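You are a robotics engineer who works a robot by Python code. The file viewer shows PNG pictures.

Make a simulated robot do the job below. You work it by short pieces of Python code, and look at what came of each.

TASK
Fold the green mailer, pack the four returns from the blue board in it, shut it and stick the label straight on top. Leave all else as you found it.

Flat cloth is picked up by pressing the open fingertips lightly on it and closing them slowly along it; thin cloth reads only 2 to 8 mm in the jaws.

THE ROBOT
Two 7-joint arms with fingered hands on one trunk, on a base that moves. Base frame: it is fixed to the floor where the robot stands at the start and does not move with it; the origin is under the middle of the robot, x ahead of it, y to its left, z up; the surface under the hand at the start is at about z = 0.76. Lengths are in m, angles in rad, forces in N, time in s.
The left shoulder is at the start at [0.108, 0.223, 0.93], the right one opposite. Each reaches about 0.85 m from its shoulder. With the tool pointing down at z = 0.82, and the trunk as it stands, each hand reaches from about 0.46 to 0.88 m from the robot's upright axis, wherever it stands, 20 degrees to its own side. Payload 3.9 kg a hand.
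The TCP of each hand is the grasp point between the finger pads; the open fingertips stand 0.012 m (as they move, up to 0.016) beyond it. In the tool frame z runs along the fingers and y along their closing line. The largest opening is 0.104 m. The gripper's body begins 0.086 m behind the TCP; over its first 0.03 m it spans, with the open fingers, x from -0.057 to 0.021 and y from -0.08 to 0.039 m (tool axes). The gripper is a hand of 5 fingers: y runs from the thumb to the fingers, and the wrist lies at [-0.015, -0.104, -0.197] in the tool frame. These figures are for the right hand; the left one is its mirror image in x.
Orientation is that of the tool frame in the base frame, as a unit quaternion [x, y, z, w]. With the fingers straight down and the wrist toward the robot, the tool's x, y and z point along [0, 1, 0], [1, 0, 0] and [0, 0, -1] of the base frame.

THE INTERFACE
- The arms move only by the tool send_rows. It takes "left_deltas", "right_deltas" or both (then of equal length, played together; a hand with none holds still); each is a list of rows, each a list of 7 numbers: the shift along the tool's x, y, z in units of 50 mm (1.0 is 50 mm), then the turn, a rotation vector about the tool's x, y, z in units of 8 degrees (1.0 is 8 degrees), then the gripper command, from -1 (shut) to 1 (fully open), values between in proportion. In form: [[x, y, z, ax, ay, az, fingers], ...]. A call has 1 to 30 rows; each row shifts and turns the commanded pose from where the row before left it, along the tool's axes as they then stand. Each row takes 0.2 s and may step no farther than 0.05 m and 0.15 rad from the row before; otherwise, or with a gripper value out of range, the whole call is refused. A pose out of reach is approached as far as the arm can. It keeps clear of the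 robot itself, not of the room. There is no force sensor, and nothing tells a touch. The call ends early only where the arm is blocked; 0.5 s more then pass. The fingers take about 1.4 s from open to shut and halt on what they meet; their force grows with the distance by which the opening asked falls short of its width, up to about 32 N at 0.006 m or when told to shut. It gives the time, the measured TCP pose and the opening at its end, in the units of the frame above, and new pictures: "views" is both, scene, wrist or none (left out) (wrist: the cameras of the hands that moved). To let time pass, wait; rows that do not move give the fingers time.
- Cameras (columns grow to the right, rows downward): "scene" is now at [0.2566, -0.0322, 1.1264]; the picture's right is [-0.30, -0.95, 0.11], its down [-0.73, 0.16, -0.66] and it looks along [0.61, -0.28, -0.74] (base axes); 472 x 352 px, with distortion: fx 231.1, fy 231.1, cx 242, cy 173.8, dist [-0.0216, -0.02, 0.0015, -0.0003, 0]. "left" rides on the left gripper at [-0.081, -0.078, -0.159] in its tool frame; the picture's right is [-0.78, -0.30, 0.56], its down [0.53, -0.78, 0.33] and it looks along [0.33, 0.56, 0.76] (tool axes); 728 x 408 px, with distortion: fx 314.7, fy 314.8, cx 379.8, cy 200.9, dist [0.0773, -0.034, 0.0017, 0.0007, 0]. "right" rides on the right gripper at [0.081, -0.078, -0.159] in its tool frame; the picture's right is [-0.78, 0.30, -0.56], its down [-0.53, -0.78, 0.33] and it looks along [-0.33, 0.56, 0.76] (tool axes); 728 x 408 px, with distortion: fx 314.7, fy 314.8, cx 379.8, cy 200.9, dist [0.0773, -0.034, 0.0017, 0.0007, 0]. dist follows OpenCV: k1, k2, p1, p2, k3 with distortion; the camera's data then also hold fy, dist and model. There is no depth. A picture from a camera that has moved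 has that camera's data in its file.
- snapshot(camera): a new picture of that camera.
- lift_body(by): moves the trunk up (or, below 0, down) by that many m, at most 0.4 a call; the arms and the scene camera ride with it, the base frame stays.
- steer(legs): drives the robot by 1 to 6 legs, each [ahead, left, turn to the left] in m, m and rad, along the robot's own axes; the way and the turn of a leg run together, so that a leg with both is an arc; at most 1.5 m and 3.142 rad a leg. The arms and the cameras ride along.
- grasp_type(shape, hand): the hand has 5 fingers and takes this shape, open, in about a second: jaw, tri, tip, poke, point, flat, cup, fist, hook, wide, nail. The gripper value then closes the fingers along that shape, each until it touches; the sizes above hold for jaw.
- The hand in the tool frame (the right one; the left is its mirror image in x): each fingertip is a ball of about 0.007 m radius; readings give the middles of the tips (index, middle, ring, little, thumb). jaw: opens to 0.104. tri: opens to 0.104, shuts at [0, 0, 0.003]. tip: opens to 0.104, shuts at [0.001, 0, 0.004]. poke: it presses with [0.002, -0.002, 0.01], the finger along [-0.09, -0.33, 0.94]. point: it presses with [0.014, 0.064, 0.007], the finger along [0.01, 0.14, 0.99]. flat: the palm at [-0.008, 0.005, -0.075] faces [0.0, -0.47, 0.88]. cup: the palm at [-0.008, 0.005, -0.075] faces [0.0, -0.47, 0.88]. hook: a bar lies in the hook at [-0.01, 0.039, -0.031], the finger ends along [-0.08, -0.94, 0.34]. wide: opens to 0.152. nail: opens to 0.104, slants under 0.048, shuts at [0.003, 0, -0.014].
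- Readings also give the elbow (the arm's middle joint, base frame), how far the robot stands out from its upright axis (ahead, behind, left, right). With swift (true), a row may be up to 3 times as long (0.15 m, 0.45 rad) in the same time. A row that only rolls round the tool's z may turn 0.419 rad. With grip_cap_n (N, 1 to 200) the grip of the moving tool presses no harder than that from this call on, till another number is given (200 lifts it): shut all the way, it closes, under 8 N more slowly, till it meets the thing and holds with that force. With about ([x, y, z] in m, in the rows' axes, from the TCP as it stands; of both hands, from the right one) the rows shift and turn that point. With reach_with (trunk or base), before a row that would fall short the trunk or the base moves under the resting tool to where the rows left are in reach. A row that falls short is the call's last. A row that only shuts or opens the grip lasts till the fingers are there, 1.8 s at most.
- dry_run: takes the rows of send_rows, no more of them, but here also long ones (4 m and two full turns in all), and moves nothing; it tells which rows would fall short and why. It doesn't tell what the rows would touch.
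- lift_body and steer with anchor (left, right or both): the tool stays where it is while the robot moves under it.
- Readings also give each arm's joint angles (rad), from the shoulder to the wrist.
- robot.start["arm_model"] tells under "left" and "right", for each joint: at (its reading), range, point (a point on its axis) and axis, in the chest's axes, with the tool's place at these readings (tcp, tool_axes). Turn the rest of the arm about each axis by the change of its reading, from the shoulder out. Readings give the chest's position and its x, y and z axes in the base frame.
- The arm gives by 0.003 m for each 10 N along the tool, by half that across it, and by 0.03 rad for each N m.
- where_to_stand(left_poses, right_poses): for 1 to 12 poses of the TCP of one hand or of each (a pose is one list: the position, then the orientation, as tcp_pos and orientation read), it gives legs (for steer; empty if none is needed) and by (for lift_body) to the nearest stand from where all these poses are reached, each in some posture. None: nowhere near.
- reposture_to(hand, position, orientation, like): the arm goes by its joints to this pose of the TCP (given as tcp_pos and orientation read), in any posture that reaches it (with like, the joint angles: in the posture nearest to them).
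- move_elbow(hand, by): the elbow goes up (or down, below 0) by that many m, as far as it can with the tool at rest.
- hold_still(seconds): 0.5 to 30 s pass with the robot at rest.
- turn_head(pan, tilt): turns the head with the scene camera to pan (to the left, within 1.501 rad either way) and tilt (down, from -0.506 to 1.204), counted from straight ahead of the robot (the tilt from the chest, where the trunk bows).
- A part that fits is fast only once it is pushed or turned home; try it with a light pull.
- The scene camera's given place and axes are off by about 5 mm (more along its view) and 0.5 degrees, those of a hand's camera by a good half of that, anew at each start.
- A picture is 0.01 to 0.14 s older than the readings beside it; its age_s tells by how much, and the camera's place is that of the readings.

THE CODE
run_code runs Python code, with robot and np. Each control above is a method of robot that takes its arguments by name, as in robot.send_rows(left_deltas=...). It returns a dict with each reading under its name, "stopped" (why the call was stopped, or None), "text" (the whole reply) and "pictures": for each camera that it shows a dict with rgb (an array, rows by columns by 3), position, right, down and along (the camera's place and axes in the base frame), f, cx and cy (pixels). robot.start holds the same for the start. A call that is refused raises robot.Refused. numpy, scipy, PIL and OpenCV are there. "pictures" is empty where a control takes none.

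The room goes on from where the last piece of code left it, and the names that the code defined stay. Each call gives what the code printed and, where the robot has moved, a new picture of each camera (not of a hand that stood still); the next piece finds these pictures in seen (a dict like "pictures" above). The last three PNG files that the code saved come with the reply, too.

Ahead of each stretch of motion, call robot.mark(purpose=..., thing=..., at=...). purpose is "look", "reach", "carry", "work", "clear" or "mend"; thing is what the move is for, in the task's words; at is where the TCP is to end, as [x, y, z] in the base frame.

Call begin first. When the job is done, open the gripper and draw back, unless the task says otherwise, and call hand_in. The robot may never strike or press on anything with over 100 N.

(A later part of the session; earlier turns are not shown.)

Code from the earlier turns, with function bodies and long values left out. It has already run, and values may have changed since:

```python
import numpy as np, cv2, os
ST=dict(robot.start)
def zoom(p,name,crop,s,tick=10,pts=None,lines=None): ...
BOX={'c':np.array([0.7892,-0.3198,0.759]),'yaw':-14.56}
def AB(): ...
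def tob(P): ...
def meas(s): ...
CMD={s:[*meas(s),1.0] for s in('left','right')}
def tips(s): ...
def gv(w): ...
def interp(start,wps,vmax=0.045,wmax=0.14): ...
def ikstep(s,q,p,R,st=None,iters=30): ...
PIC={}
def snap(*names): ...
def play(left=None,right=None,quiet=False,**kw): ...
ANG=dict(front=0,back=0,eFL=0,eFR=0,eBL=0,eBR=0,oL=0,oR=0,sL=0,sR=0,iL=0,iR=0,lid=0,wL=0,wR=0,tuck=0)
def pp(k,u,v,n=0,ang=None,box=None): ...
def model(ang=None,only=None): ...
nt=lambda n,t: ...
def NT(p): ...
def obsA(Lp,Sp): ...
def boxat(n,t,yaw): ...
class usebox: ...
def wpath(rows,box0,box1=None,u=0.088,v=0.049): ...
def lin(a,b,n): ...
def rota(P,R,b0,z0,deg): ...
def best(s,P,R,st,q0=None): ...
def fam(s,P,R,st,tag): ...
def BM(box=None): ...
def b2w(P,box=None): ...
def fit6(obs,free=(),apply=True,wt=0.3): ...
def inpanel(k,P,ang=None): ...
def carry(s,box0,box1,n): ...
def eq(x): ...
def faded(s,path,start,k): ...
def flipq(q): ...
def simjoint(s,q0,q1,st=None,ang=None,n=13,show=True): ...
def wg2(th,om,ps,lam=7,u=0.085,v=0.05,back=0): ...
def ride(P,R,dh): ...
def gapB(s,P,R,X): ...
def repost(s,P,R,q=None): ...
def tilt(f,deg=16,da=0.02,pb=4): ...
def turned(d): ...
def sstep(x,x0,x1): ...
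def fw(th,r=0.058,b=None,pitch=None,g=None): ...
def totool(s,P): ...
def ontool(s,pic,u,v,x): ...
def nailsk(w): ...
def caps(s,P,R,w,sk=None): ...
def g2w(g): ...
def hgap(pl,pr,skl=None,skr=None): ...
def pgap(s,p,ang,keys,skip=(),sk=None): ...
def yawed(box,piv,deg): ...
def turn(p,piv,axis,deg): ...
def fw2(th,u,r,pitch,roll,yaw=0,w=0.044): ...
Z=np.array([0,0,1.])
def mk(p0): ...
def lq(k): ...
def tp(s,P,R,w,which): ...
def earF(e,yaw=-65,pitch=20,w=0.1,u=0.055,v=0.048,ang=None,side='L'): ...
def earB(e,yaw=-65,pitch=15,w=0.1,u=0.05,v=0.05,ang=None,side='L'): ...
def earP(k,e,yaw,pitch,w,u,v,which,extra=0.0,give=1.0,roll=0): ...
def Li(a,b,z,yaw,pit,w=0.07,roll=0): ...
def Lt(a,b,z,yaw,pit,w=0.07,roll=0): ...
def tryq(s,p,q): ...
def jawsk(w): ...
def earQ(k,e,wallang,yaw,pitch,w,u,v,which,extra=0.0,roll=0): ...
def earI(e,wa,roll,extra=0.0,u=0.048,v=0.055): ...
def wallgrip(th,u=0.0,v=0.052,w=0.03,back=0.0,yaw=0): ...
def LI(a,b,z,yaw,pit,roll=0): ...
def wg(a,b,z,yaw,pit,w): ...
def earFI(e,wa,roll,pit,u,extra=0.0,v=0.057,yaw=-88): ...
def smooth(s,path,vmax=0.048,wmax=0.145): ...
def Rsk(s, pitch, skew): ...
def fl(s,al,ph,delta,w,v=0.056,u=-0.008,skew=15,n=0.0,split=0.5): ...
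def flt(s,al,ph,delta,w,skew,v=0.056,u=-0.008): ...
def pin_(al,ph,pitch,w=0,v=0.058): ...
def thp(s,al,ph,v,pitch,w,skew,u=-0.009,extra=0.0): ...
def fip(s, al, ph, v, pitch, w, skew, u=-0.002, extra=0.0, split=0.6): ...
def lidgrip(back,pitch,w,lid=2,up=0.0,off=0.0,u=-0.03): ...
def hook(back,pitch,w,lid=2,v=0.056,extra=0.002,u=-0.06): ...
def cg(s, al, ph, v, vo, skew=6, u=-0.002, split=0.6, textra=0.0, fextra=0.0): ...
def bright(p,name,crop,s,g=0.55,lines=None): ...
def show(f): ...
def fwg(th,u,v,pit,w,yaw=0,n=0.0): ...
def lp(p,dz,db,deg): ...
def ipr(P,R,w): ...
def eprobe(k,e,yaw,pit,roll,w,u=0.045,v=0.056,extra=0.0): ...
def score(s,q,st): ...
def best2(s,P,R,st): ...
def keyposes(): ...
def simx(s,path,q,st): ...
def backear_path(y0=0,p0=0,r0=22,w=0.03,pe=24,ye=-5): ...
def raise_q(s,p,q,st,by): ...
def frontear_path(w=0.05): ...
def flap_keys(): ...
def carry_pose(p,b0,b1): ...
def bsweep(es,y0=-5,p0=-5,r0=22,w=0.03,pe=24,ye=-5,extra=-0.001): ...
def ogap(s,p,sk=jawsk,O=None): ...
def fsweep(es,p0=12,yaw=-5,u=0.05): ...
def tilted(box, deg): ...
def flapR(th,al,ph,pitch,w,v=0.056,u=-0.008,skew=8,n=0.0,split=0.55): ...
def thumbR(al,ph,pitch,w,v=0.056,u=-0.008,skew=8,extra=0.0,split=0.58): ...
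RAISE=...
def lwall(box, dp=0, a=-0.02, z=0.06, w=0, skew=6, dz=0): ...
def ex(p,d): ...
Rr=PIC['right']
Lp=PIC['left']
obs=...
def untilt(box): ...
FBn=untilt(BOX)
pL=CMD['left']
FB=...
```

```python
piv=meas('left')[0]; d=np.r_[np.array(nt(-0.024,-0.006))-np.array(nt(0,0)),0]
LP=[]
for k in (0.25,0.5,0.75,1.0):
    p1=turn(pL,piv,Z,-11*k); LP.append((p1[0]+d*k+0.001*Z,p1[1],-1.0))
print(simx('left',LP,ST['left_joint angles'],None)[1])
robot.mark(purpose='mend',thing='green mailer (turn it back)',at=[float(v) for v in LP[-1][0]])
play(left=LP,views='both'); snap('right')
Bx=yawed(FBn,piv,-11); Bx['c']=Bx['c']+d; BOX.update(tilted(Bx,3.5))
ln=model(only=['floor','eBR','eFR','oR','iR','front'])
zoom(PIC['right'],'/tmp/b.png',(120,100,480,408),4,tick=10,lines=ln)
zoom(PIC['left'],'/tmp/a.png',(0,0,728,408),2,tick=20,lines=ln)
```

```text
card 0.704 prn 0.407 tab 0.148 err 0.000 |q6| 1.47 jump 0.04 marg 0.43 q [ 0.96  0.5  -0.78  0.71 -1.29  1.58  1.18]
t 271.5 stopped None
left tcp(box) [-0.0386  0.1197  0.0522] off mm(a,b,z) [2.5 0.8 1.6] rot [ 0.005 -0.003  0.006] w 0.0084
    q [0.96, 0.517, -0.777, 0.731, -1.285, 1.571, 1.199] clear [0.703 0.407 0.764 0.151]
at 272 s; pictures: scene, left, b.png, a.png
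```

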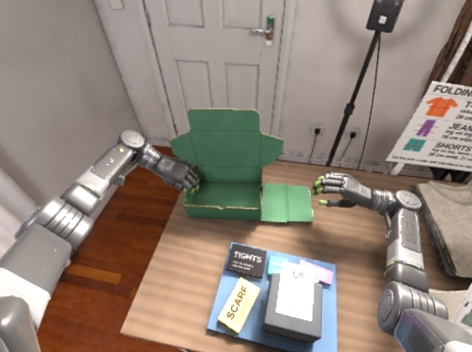

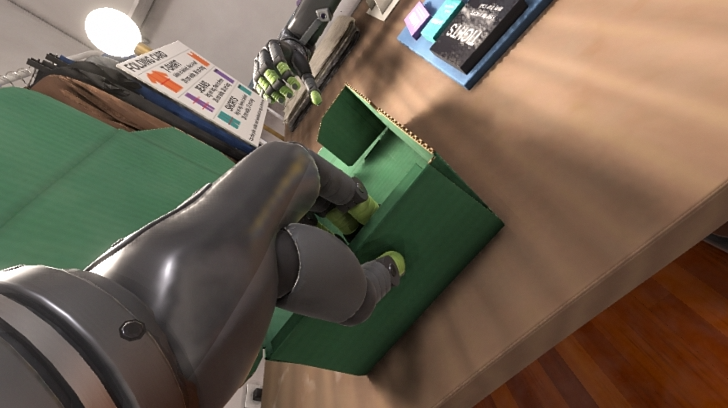

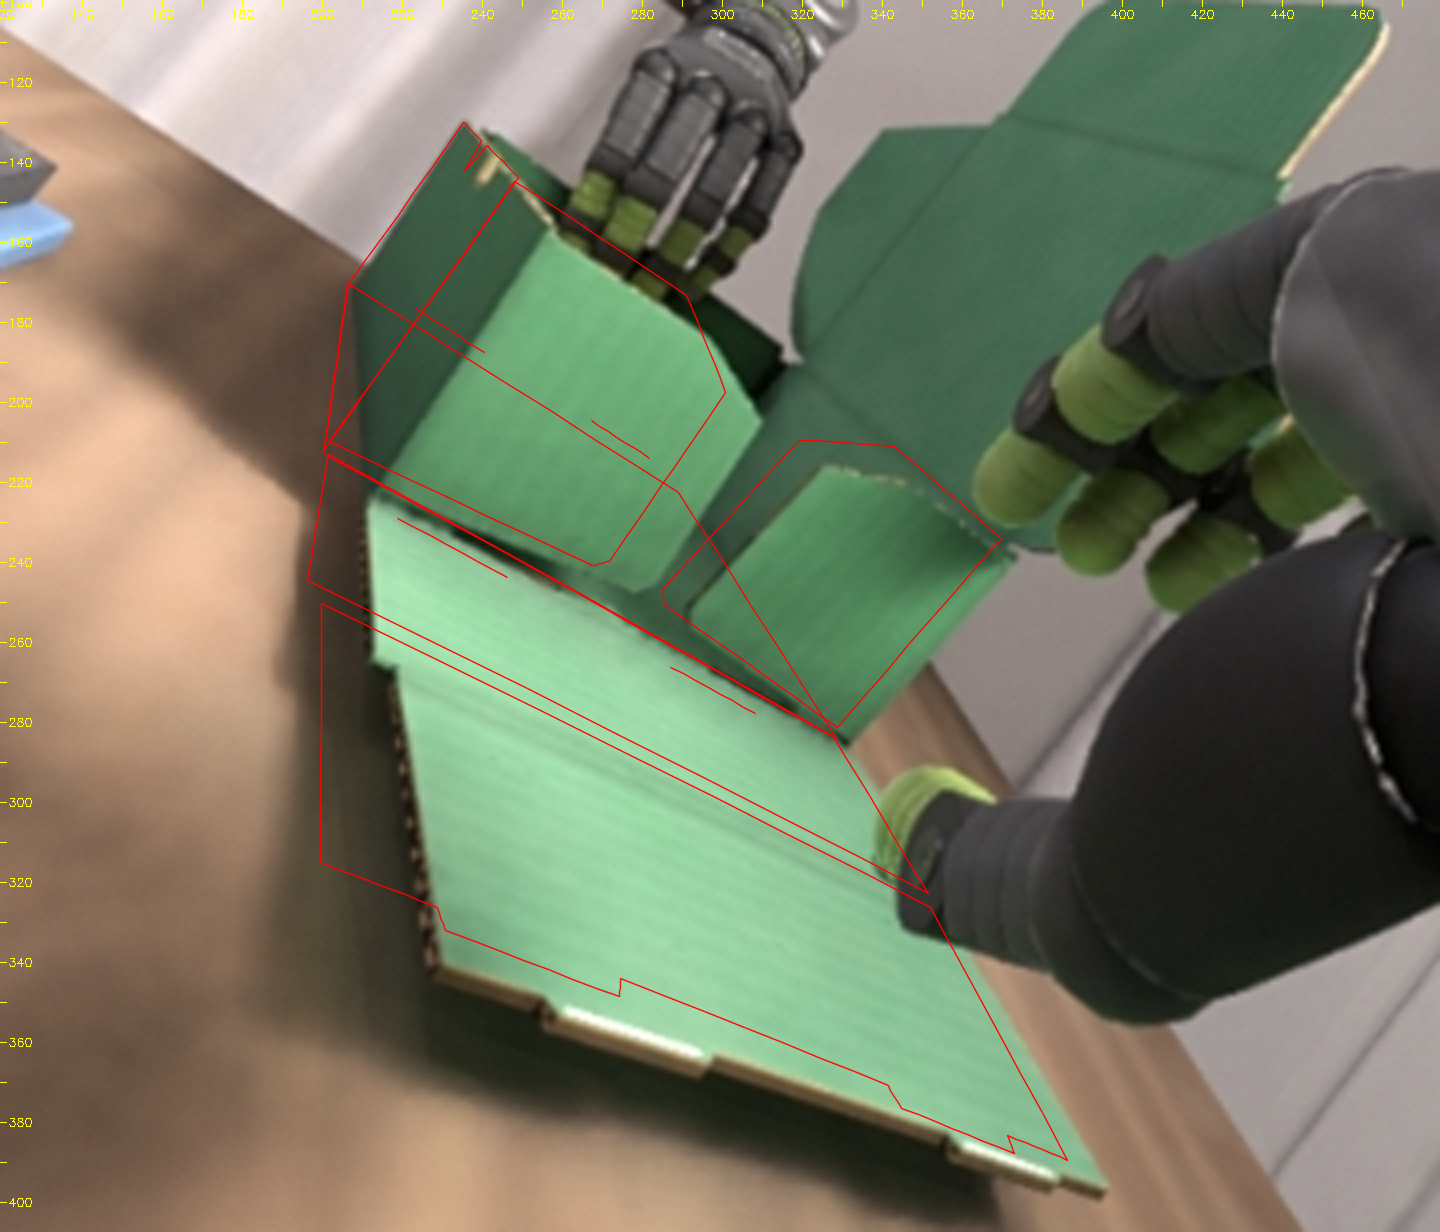

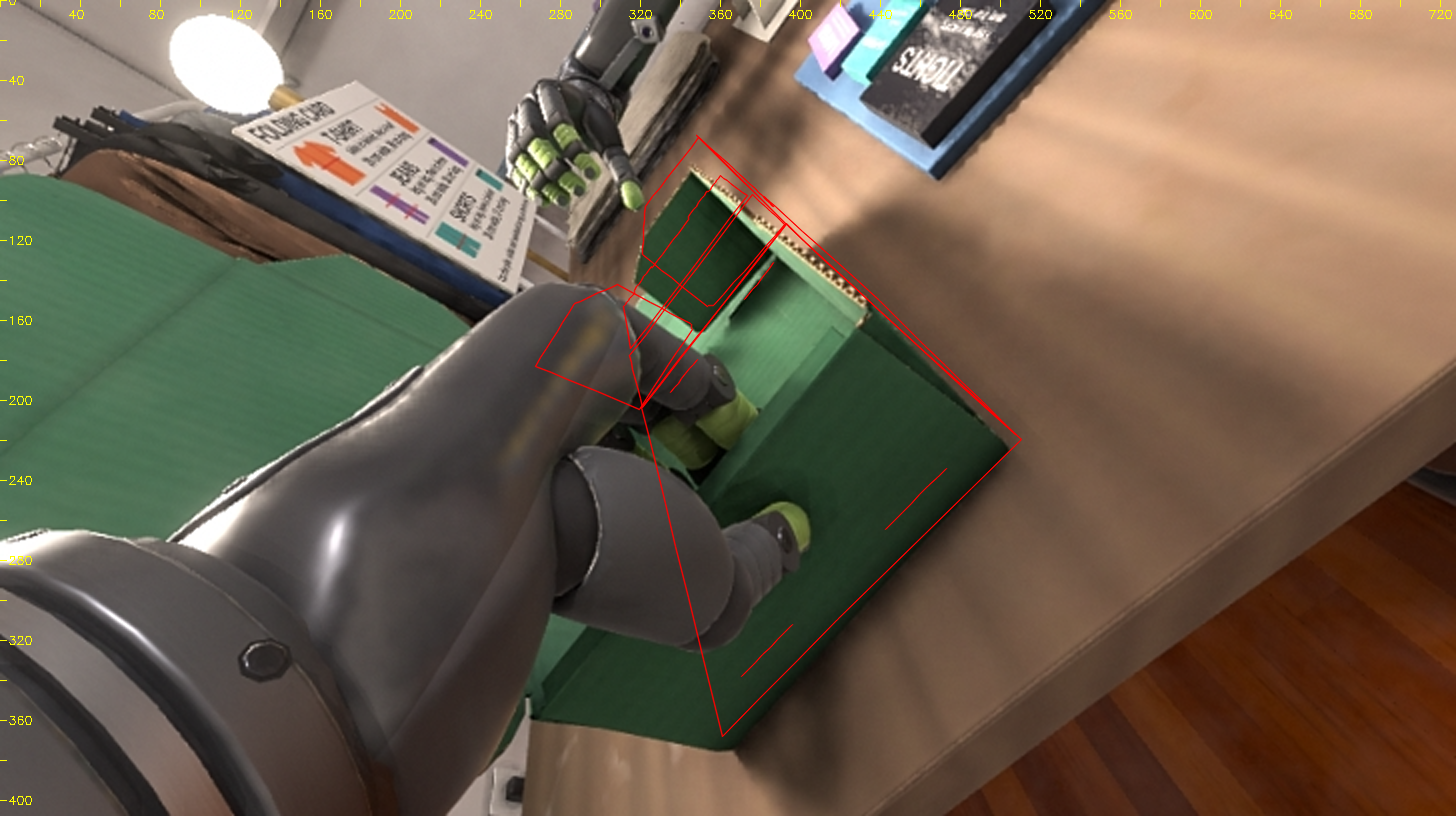

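```python
Rr=PIC['right']; Lp=PIC['left']
obs=[(Rr,'iR',-0.0703,0.0766,228,341),(Rr,'iR',0.0703,0.0766,396,397),(Rr,'floor',-0.119,-0.0784,212,224),(Rr,'front',-0.116,0.0768,258,156),(Rr,'front',0.116,0.0768,236,130),(Rr,'floor',0.119,-0.0784,206,171),
     (Rr,'back',-0.116,0.0786,372,237),(Rr,'eFR',0.0584,0.071,310,205),(Rr,'eBR',0.0584,0.071,326,217),(Rr,'oR',-0.0774,0.0776,212,265),(Rr,'floor',-0.119,0.0784,332,285),
     (Lp,'floor',0.119,-0.0784,505,225),(Lp,'floor',0.119,0.0784,367,374),(Lp,'oL',0.0774,0.0776,265,359),(Lp,'front',-0.116,0.0768,346,86),(Lp,'front',0.116,0.0768,434,154)]
fit6(obs,['front','back','eFR','eBR'])
FB=untilt(BOX); print(FB,NT(FB['c']))
print('left tcp in box',(meas('left')[0]-BOX['c'])@BM())
Bv=BM(FB)[:,1]; Av=BM(FB)[:,0]
with usebox(FB):
    P0,_=flapR(12,0,0,54,0.04,skew=13); H0=(P0[0]-0.032*Bv+0.003*Z,P0[1],gv(0.04))
    print(tob(H0[0]),tob(CMD['right'][0]))
    path=interp(tuple(CMD['right']),[H0,P0]+[flapR(*k,0,skew=13)[0] for k in RAISE]); print(simx('right',path,ST['right_joint angles'],None)[1])
```

```text
{'c': array([0.8519, 0.0221, 0.7657]), 'yaw': np.float64(-15.096), 'rx': np.float64(-2.5737), 'ry': np.float64(-0.1948)} [0.795 0.306] {'front': 86.6, 'back': 85.6, 'eFR': 91.2, 'eBR': 88.7} res [ 0.5  0.  -1.   0.2 -1.   0.7  0.8  1.1  0.8  2.   1.6  0.9  2.5  1.1 -2.7  2.5 -1.4  1.3  1.5 -2.7  1.1  3.8  3.  -2.5 -5.8  4.8  2.2 -1.8 -2.3 -5.8  1.4
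 -0.3]
{'c': array([0.8519, 0.022 , 0.761 ]), 'yaw': np.float64(-15.095981132700581), 'rx': 0, 'ry': 0} [0.795 0.306]
left tcp in box [-0.0161  0.1155  0.0588]
[-0.008  -0.2822  0.0837] [-0.0305 -0.2849  0.0912]
card 0.098 prn 0.145 tab 0.112 err 0.000 |q6| 1.55 jump 0.34 marg 0.28 q [ 0.88 -0.05 -0.55  1.26  0.62 -1.64 -1.02]
at 272 s; pictures: none, as the robot has not moved
```

```python
BOX.update(FB); A,B=AB(); pL=CMD['left']
LP=[lp(pL,-0.003,0.0005,0),lp(pL,-0.006,0.002,1),lp(pL,-0.0065,0.005,2),lp(pL,-0.0065,0.008,4),lp(pL,-0.0068,0.0108,6)]
print(simx('left',LP,ST['left_joint angles'],None)[1])
RP=interp(tuple(CMD['right']),[(H0[0],H0[1],H0[2],3)])
robot.mark(purpose='work',thing='green mailer (tip it to free the right flap)',at=[float(v) for v in LP[-1][0]])
play(left=LP,right=RP,views='both')
with usebox(tilted(FB,12)): ln=model(only=['floor','eBR','eFR','oR','iR','front'])
zoom(PIC['right'],'/tmp/b.png',(120,60,520,408),3,tick=10,lines=ln)
zoom(PIC['left'],'/tmp/a.png',(0,0,728,408),2,tick=20,lines=ln)
```

```text
card 0.702 prn 0.407 tab 0.134 err 0.000 |q6| 1.58 jump 0.08 marg 0.34 q [ 1.01  0.45 -0.75  0.46 -1.24  1.66  1.01]
t 273.2 stopped None
left tcp(box) [-0.0172  0.128   0.0584] off mm(a,b,z) [1.5 0.2 8.6] rot [-0.004 -0.006  0.007] w 0.009
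    q [0.986, 0.478, -0.742, 0.536, -1.227, 1.651, 1.047] clear [0.703 0.42  0.784 0.141]
right tcp(box) [-0.0078 -0.2827  0.0847] off mm(a,b,z) [ 0.2 -0.5  1. ] rot [-0.002 -0.001 -0.   ] w 0.0385
    q [0.707, 0.243, 0.206, 0.648, 1.627, -1.716, -1.913] clear [0.095 0.188 0.224 0.118]
at 273 s; pictures: scene, right, left, b.png, a.png
```

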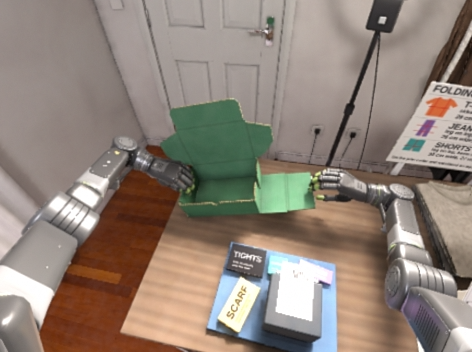

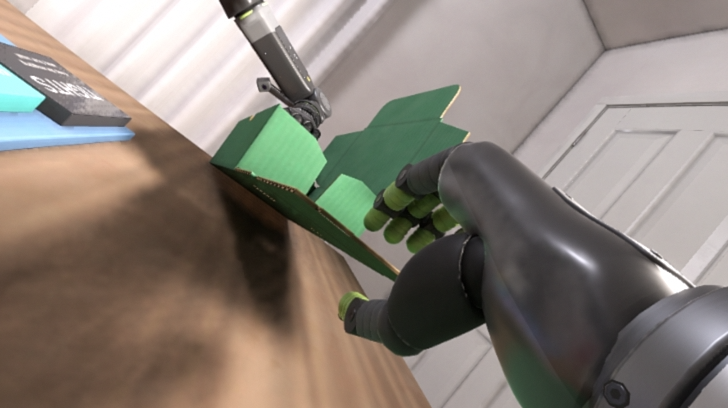

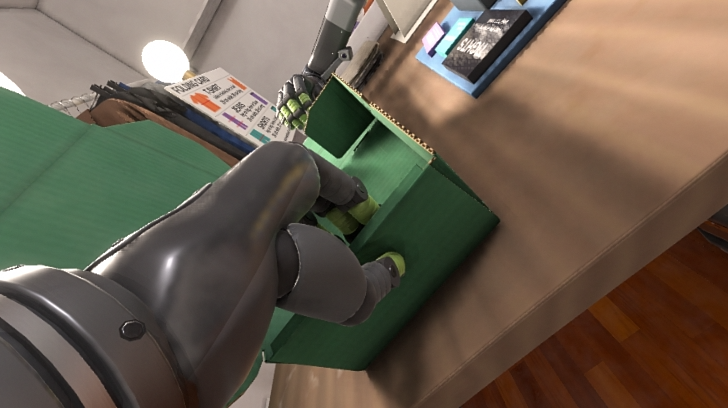

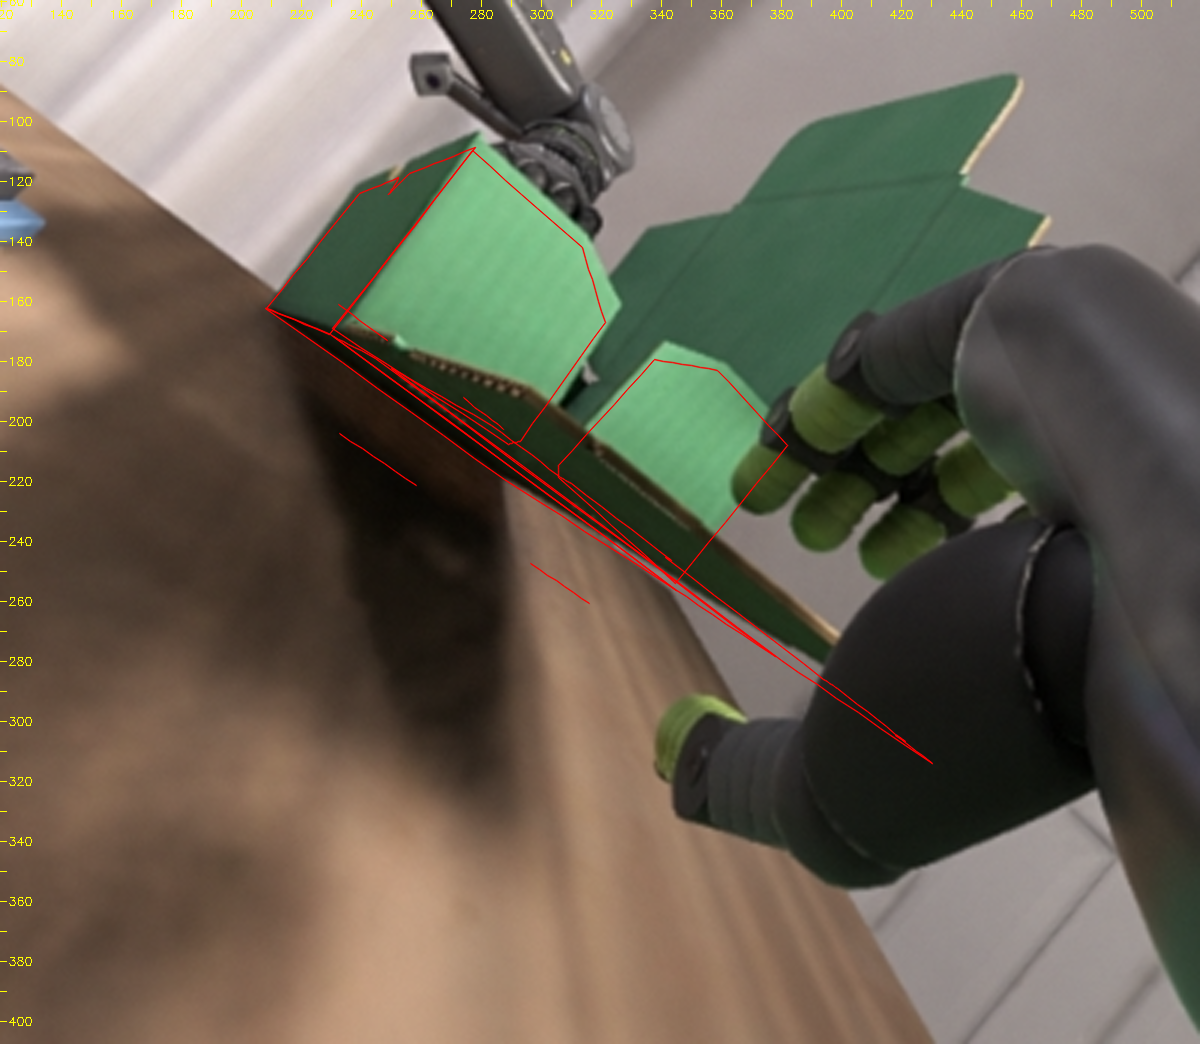

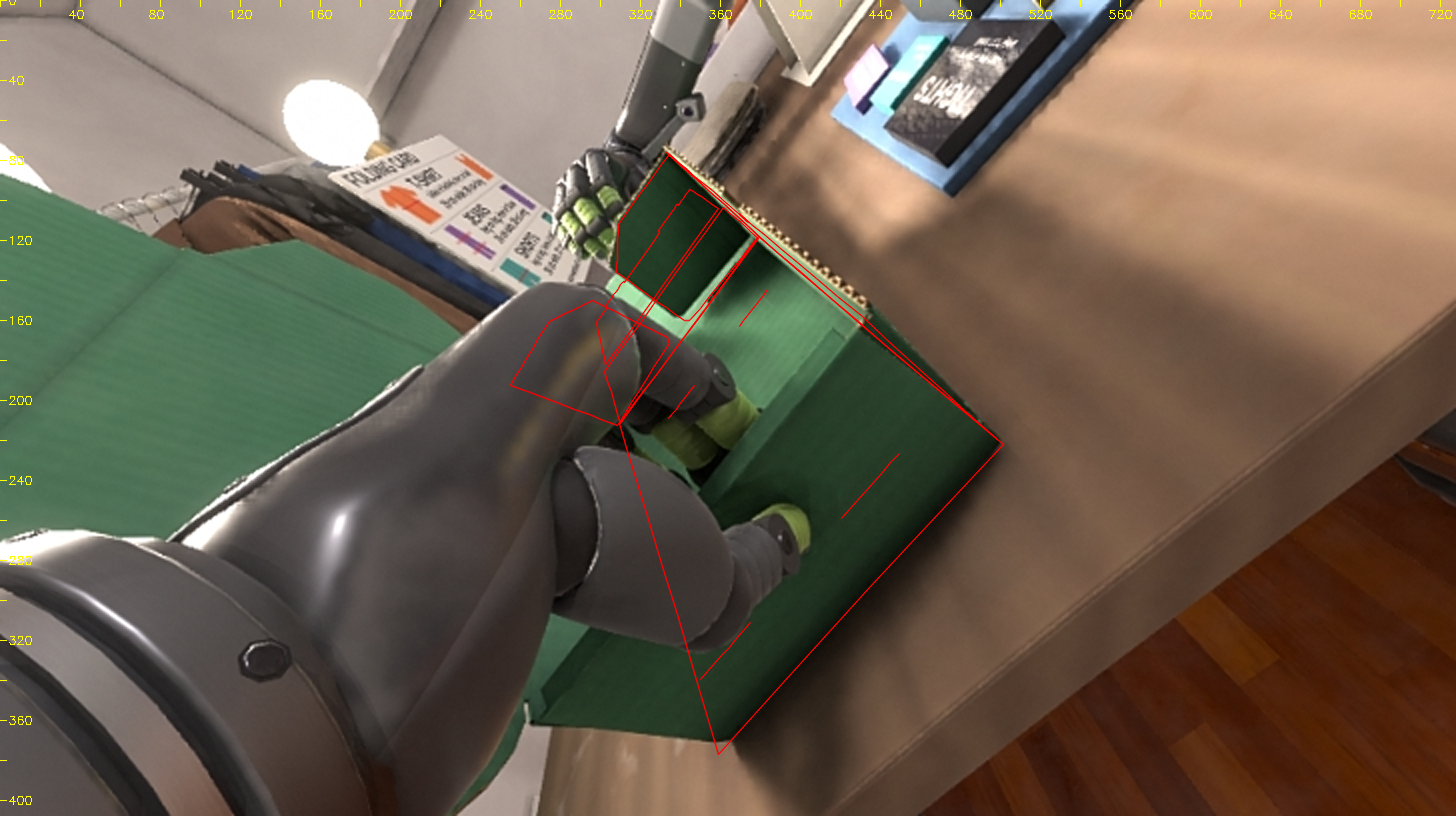

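```python
Rr=PIC['right']; Lp=PIC['left']
BOX.update(tilted(FB,13))
obs=[(Rr,'iR',-0.0703,0.0766,295,189),(Rr,'iR',(-0.026,0.0766),(0.07,0.0766),385,261,'l'),(Rr,'front',-0.116,0.0768,279,104),(Rr,'front',0.116,0.0768,238,121),(Rr,'floor',0.119,-0.0784,209,161),
     (Rr,'eFR',0.0584,0.071,326,161),(Rr,'eBR',0.0584,0.071,341,174),(Rr,'oR',-0.0774,0.0776,250,173),(Rr,'iR',-0.0535,0.081,320,208),(Rr,'iR',-0.027,0.081,352,233),
     (Lp,'floor',0.119,-0.0784,500,220),(Lp,'floor',0.119,0.0784,366,370),(Lp,'oL',0.0774,0.0776,263,361),(Lp,'front',-0.116,0.0768,334,75),(Lp,'front',0.116,0.0768,435,155)]
fit6(obs,['front','back'])
TH0=-BOX['rx']; FB=untilt(BOX); print(TH0,FB,NT(FB['c'])); print(inpanel('iR',tips('right')))
BOX.update(FB); A,B=AB()
P0,a0=flapR(TH0,0,0,53,0.03,skew=13)
print(tob(P0[0]),tob(CMD['right'][0]))
```

```text
{'c': array([0.8512, 0.0236, 0.7885]), 'yaw': np.float64(-14.9553), 'rx': np.float64(-13.2949), 'ry': np.float64(-0.0493)} [0.794 0.307] {'front': 85.6, 'back': 84.4} res [-1.  -0.5 -0.5  0.3 -0.4 -0.3  1.9 -1.8  0.9 -2.7  0.6  0.2  1.5  0.5 -1.4  0.2  0.2  0.8  1.5  1.  -0.8 -6.4  3.7  4.3 -0.5 -3.3 -3.8 -0.6 -0.7]
13.294878755252052 {'c': array([0.8504, 0.0205, 0.761 ]), 'yaw': np.float64(-14.955254216133532), 'rx': 0, 'ry': 0} [0.794 0.304]
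[[-0.0119  0.0717  0.013 ]
 [ 0.0043  0.0746  0.0144]
 [ 0.0191  0.0812  0.0188]
 [ 0.0311  0.0949  0.0263]
 [-0.0069  0.0951 -0.0364]]
[-0.008  -0.2483  0.0891] [-0.0077 -0.2804  0.0837]
at 273 s; pictures: none, as the robot has not moved
```

```python
c=CMD['right']
RP=[(c[0]+0.008*B+0.006*Z,c[1],gv(0.036)),((c[0]+P0[0])/2+0.006*B+0.005*Z,P0[1],gv(0.03)),(P0[0]+0.001*Z,P0[1],gv(0.02)),(P0[0]-0.001*Z,P0[1],gv(0.008)),(P0[0]-0.001*Z,P0[1],-1.0),(P0[0]-0.001*Z,P0[1],-1.0)]
print(simx('right',RP,ST['right_joint angles'],None)[1])
robot.mark(purpose='reach',thing='right side flap of the mailer',at=[float(v) for v in P0[0]])
play(right=RP,grip_cap_n=200,views='both'); snap('left')
with usebox(tilted(FB,TH0)): ln=model(only=['floor','eBR','eFR','oR','iR','front']); print(inpanel('iR',tips('right')))
zoom(PIC['right'],'/tmp/b.png',(120,60,520,408),3,tick=10,lines=ln)
```

```text
card 0.099 prn 0.168 tab 0.121 err 0.000 |q6| 1.66 jump 0.07 marg 0.30 q [ 0.67  0.19  0.19  0.74  1.61 -1.66 -1.86]
t 275.3 stopped None
right tcp(box) [-0.0087 -0.2478  0.0883] off mm(a,b,z) [-0.7  0.5  0.2] rot [ 0.003 -0.004 -0.002] w 0.0014
    q [0.653, 0.197, 0.157, 0.78, 1.644, -1.644, -1.85] clear [0.11  0.168 0.236 0.124]
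[[-0.0129  0.0477  0.0042]
 [ 0.0025  0.0525  0.0062]
 [ 0.019   0.0583  0.007 ]
 [ 0.0296  0.0739  0.013 ]
 [-0.0081  0.0571 -0.0068]]
at 276 s; pictures: scene, right, b.png
```

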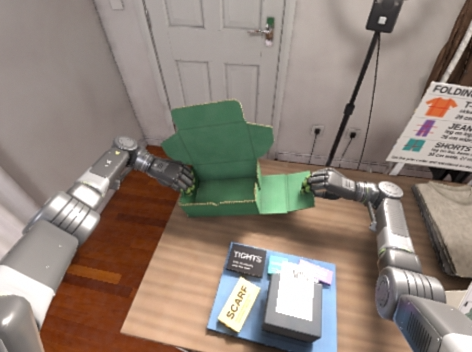

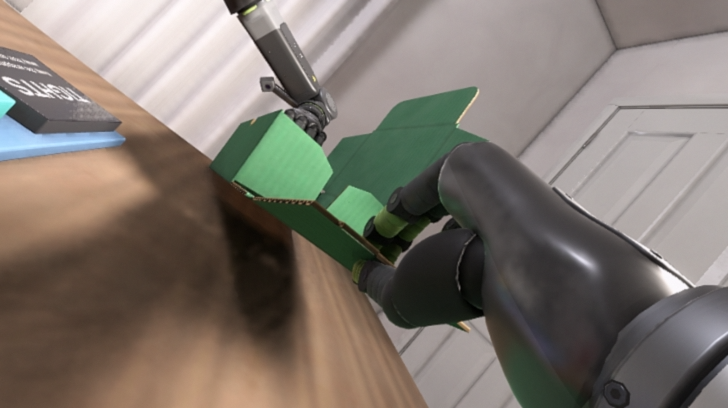

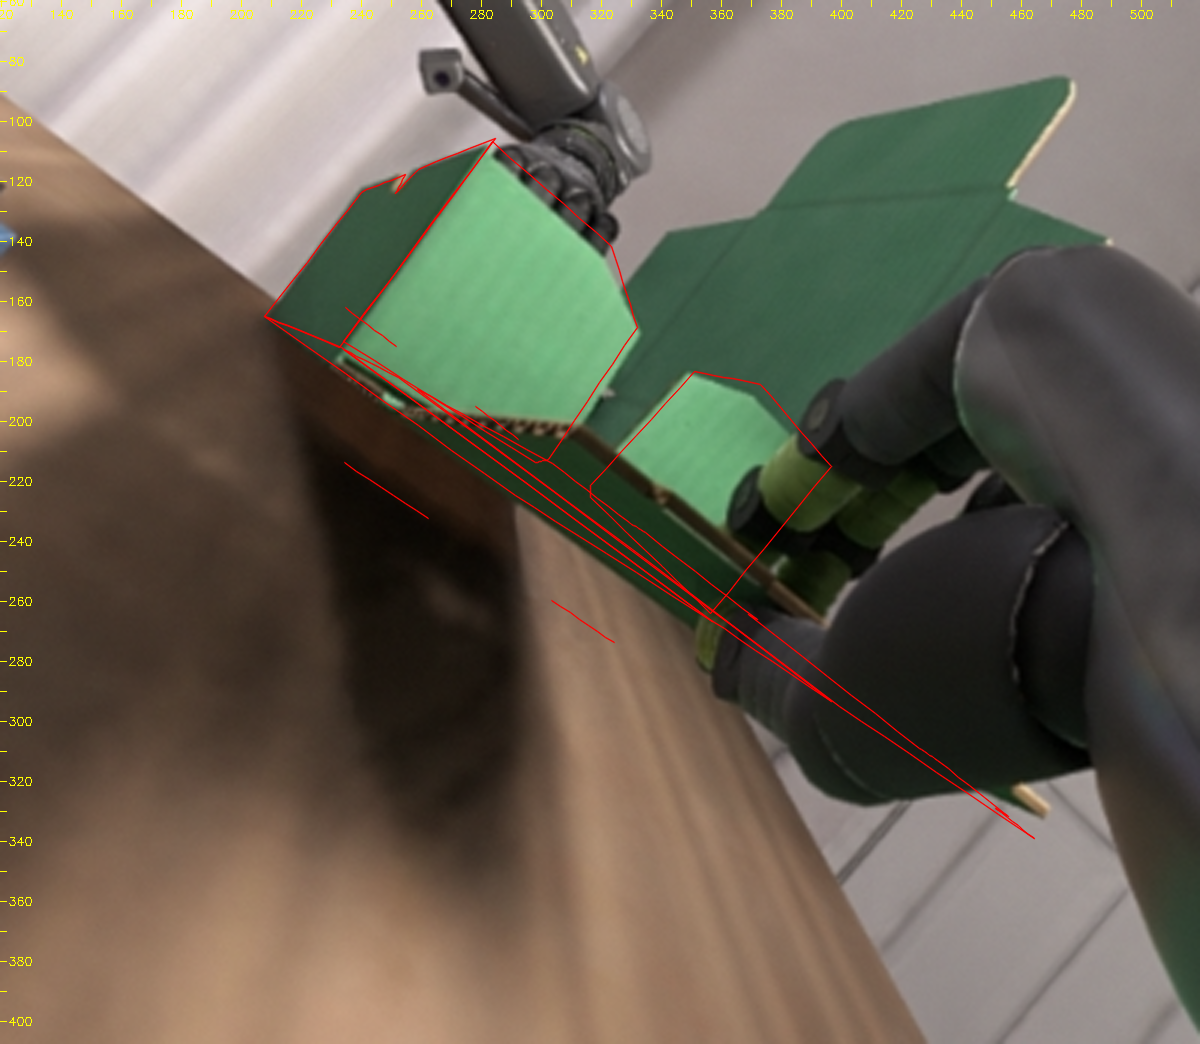

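```python
pL=tuple(CMD['left']); pm=meas('left')[0]; piv=FB['c']+0.120*B
def Lun(th,dpit,pre):
    P=turn((pm,pL[1],-1.),piv,A,(TH0-th))[0]
    return (P-pre*Z+(pL[0]-pm)*np.array([1,1,0]),turn(pL,pL[0],A,dpit)[1],-1.0)
K=[(12,4,4,51,1),(9.5,10,5,49,4),(7,16,7,45,7),(4.5,24,10,40,10),(2,33,14,33,13),(0,43,20,24,16)]
RP=[flapR(th,al,ph,p,0,v=0.0545,skew=13)[0] for th,al,ph,p,dp in K]
LP=[Lun(th,dp,0.008-0.0002*i) for i,(th,al,ph,p,dp) in enumerate(K)]
print([np.round(tob(p[0]),4) for p in LP]); print([np.round(tob(p[0]),4) for p in RP])
RPs=smooth('right',RP); print(len(RPs),simx('right',RPs,ST['right_joint angles'],None)[1]); print(simx('left',LP,ST['left_joint angles'],None)[1])
assert len(RPs)<=7
if len(RPs)==7: LP=LP+[LP[-1]]
robot.mark(purpose='work',thing='right side flap of the mailer',at=[float(v) for v in RP[-1][0]])
play(left=LP,right=RPs,views='both')
a=dict(ANG,oR=43,sR=11,iR=9); ln=model(a,only=['floor','eBR','eFR','oR','iR','front'])
zoom(PIC['right'],'/tmp/b.png',(0,0,728,408),2,tick=20,lines=ln)
zoom(PIC['left'],'/tmp/a.png',(0,0,728,408),2,tick=20,lines=ln)
```

```text
[array([-0.0174,  0.1283,  0.0485]), array([-0.0174,  0.1259,  0.049 ]), array([-0.0174,  0.1234,  0.0493]), array([-0.0174,  0.1209,  0.0496]), array([-0.0174,  0.1184,  0.0497]), array([-0.0174,  0.1164,  0.0498])]
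[array([-0.008 , -0.2451,  0.0937]), array([-0.008 , -0.2439,  0.0925]), array([-0.008 , -0.2411,  0.0918]), array([-0.008 , -0.234 ,  0.0956]), array([-0.008 , -0.2225,  0.1008]), array([-0.008 , -0.2039,  0.1093])]
7 card 0.109 prn 0.164 tab 0.134 err 0.000 |q6| 1.50 jump 0.12 marg 0.38 q [ 0.63  0.2  -0.1   1.27  1.27 -1.5  -1.44]
card 0.703 prn 0.393 tab 0.134 err 0.000 |q6| 1.51 jump 0.10 marg 0.36 q [ 0.98  0.52 -0.86  0.83 -1.39  1.51  1.32]
t 277.5 stopped None
left tcp(box) [-0.0165  0.1165  0.0593] off mm(a,b,z) [0.8 0.  9.5] rot [-0.002 -0.003  0.002] w 0.0091
    q [0.983, 0.536, -0.859, 0.86, -1.388, 1.51, 1.34] clear [0.703 0.394 0.745 0.16 ]
right tcp(box) [-0.01   -0.2043  0.109 ] off mm(a,b,z) [-2.  -0.4 -0.3] rot [-0.001 -0.001  0.001] w 0.0
    q [0.621, 0.223, -0.134, 1.288, 1.3, -1.478, -1.426] clear [0.111 0.169 0.284 0.181]
at 277 s; pictures: scene, right, left, b.png, a.png
```

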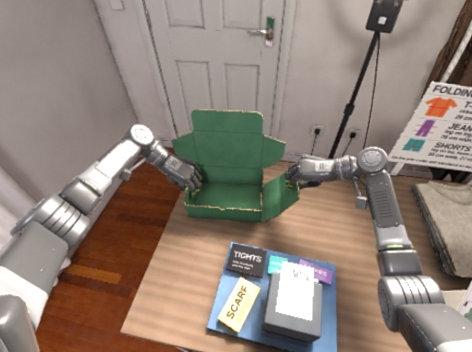

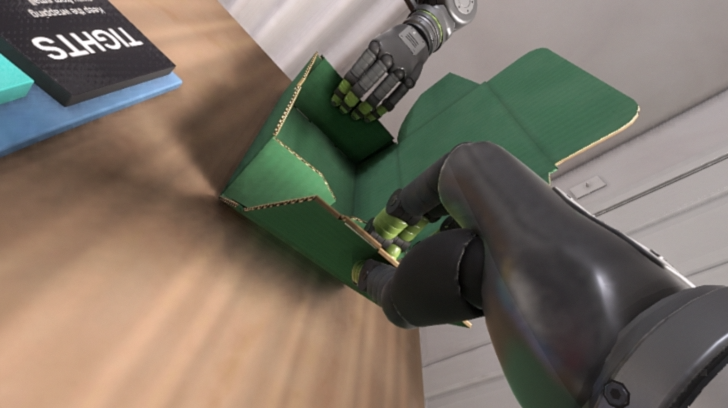

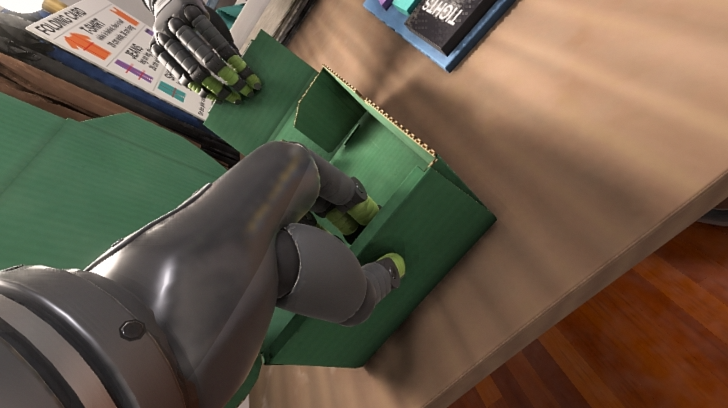

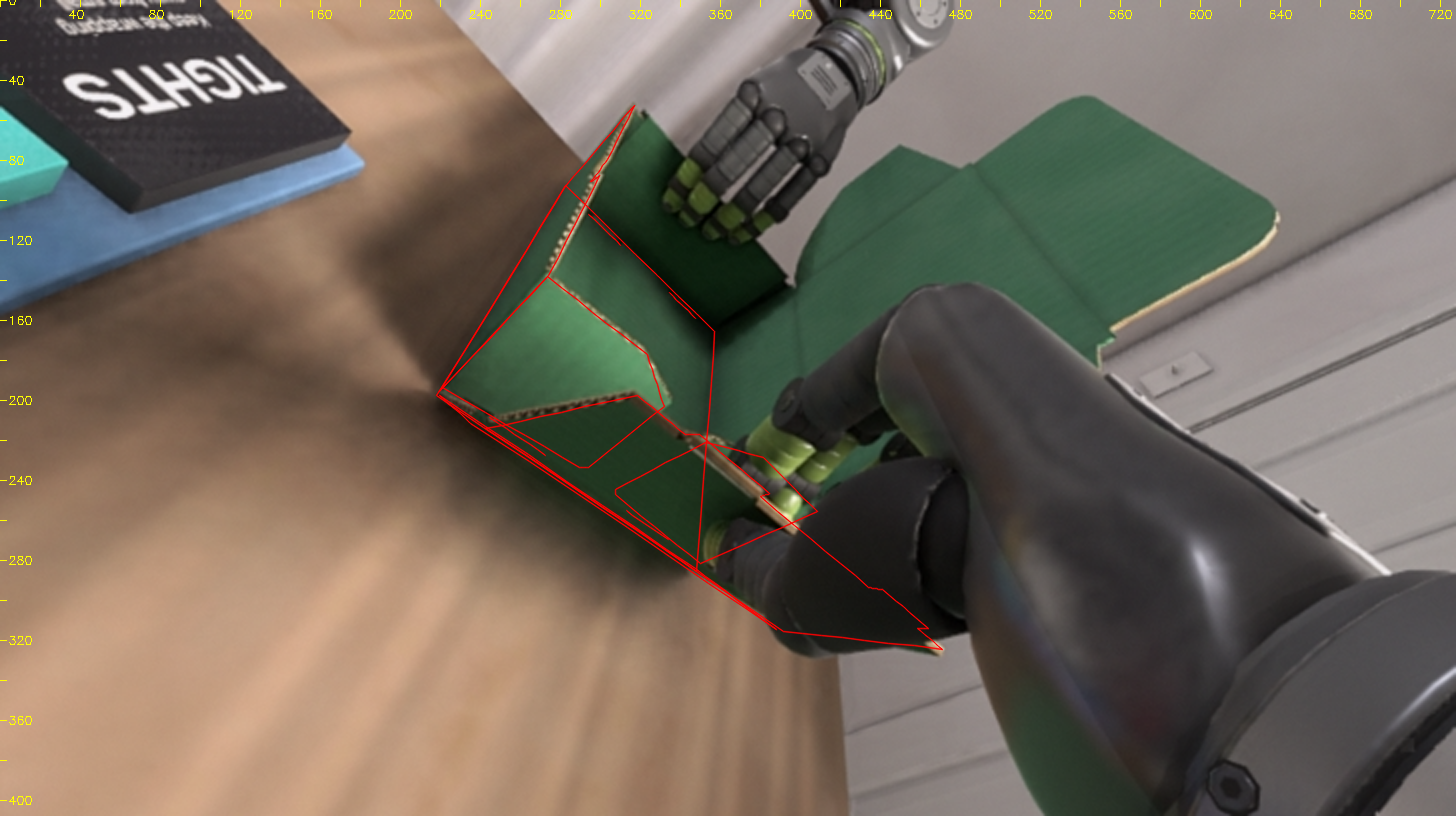

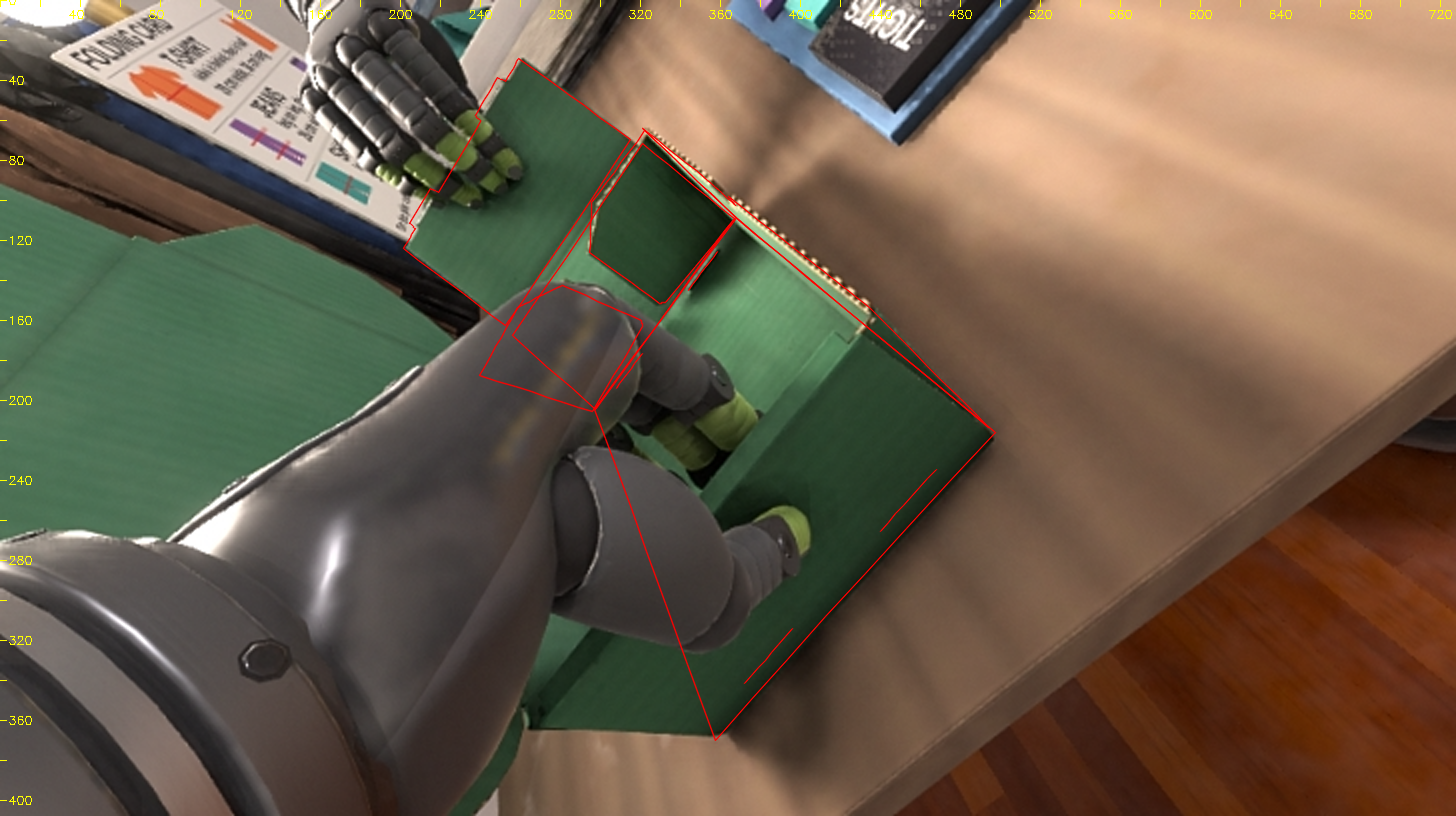

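```python
K=[(52,28,13),(61,37,2),(69,46,-8),(77,54,-16)]
RPa=[flapR(0,al,ph,p,0,v=0.0545,skew=13) for al,ph,p in K]
KT=[(81,54,-16,0.012,13),(85,55,-15,0.026,13),(89,58,-14,0.04,12),(90,67,-12,0.05,10),(90,77,-10,0.05,8),(90,87,-8,0.05,7)]
RPb=[thumbR(al,ph,p,w,v=0.054,skew=sk) for al,ph,p,w,sk in KT]
for p,a in RPa+RPb: print(np.round(tob(p[0]),3),pgap('right',p,a,['iR','wR','lid','eBR','eFR'],skip=('ttip',),sk=jawsk),hgap(CMD['left'],p,jawsk,jawsk))
path=smooth('right',[p for p,a in RPa+RPb]); print(len(path),simx('right',path,ST['right_joint angles'],None)[1])
```

```text
[-0.008 -0.178  0.123] {'iR': (-0.002, 'rtip'), 'wR': (0.053, 'l'), 'lid': (0.079, 'l'), 'eBR': (0.068, 'mtip'), 'eFR': (0.065, 'itip')} (0.233, 'l', 'm')
[-0.008 -0.149  0.131] {'iR': (-0.002, 'rtip'), 'wR': (0.054, 'l'), 'lid': (0.061, 'l'), 'eBR': (0.056, 'mtip'), 'eFR': (0.051, 'itip')} (0.198, 'l', 'm')
[-0.008 -0.123  0.131] {'iR': (-0.005, 'l'), 'wR': (0.053, 'l'), 'lid': (0.053, 'l'), 'eBR': (0.05, 'mtip'), 'eFR': (0.043, 'itip')} (0.165, 'l', 'm')
[-0.008 -0.098  0.126] {'iR': (-0.006, 'l'), 'wR': (0.057, 'l'), 'lid': (0.053, 'l'), 'eBR': (0.05, 'mtip'), 'eFR': (0.042, 'itip')} (0.133, 'l', 'l')
[-0.008 -0.081  0.127] {'iR': (0.002, 'l'), 'wR': (0.068, 'l'), 'lid': (0.053, 'l'), 'eBR': (0.062, 'mtip'), 'eFR': (0.055, 'itip')} (0.116, 'l', 'l')
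[-0.008 -0.065  0.123] {'iR': (0.013, 'l'), 'wR': (0.083, 'l'), 'lid': (0.053, 'l'), 'eBR': (0.077, 'mtip'), 'eFR': (0.066, 't')} (0.096, 'l', 'r')
[-0.008 -0.047  0.117] {'iR': (0.017, 't'), 'wR': (0.096, 'p'), 'lid': (0.052, 'l'), 'eBR': (0.078, 't'), 'eFR': (0.066, 't')} (0.075, 'l', 'r')
[-0.008 -0.035  0.109] {'iR': (0.018, 't'), 'wR': (0.094, 'p'), 'lid': (0.051, 'l'), 'eBR': (0.075, 't'), 'eFR': (0.065, 't')} (0.059, 'l', 'r')
[-0.008 -0.03   0.101] {'iR': (0.019, 't'), 'wR': (0.089, 'p'), 'lid': (0.049, 'l'), 'eBR': (0.071, 't'), 'eFR': (0.061, 't')} (0.053, 'l', 'r')
[-0.008 -0.026  0.093] {'iR': (0.019, 't'), 'wR': (0.086, 'w'), 'lid': (0.048, 'l'), 'eBR': (0.066, 't'), 'eFR': (0.057, 't')} (0.049, 'l', 'r')
13 card 0.116 prn 0.162 tab 0.187 err 0.000 |q6| 1.44 jump 0.10 marg 0.26 q [ 0.93 -0.14 -0.61  0.99  0.76 -1.44 -1.  ]
at 277 s; pictures: none, as the robot has not moved
```

```python
path=smooth('right',[p for p,a in RPa+RPb[:3]])
robot.mark(purpose='work',thing='right side flap of the mailer',at=[float(v) for v in RPb[2][0][0]])
play(right=path,views='both'); snap('left')
a=RPb[2][1]; ln=model(a,only=['floor','oR','iR','front'])
zoom(PIC['right'],'/tmp/b.png',(0,0,728,408),2,tick=20,lines=ln)
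zoom(PIC['left'],'/tmp/a.png',(150,0,550,260),3,tick=20,lines=ln)
print(inpanel('iR',tips('right'),a))
```

```text
t 280.0 stopped None
right tcp(box) [-0.0098 -0.0461  0.117 ] off mm(a,b,z) [-1.3  1.1 -0.1] rot [-0.003  0.001  0.001] w 0.0255
    q [1.0, -0.023, -0.824, 1.154, 0.838, -1.457, -0.857] clear [0.21  0.182 0.485 0.231]
[[-0.0155  0.085   0.0294]
 [ 0.0013  0.0876  0.0269]
 [ 0.0171  0.0945  0.0245]
 [ 0.0304  0.1059  0.0138]
 [-0.0097  0.0573 -0.0044]]
at 280 s; pictures: scene, right, b.png, a.png
```

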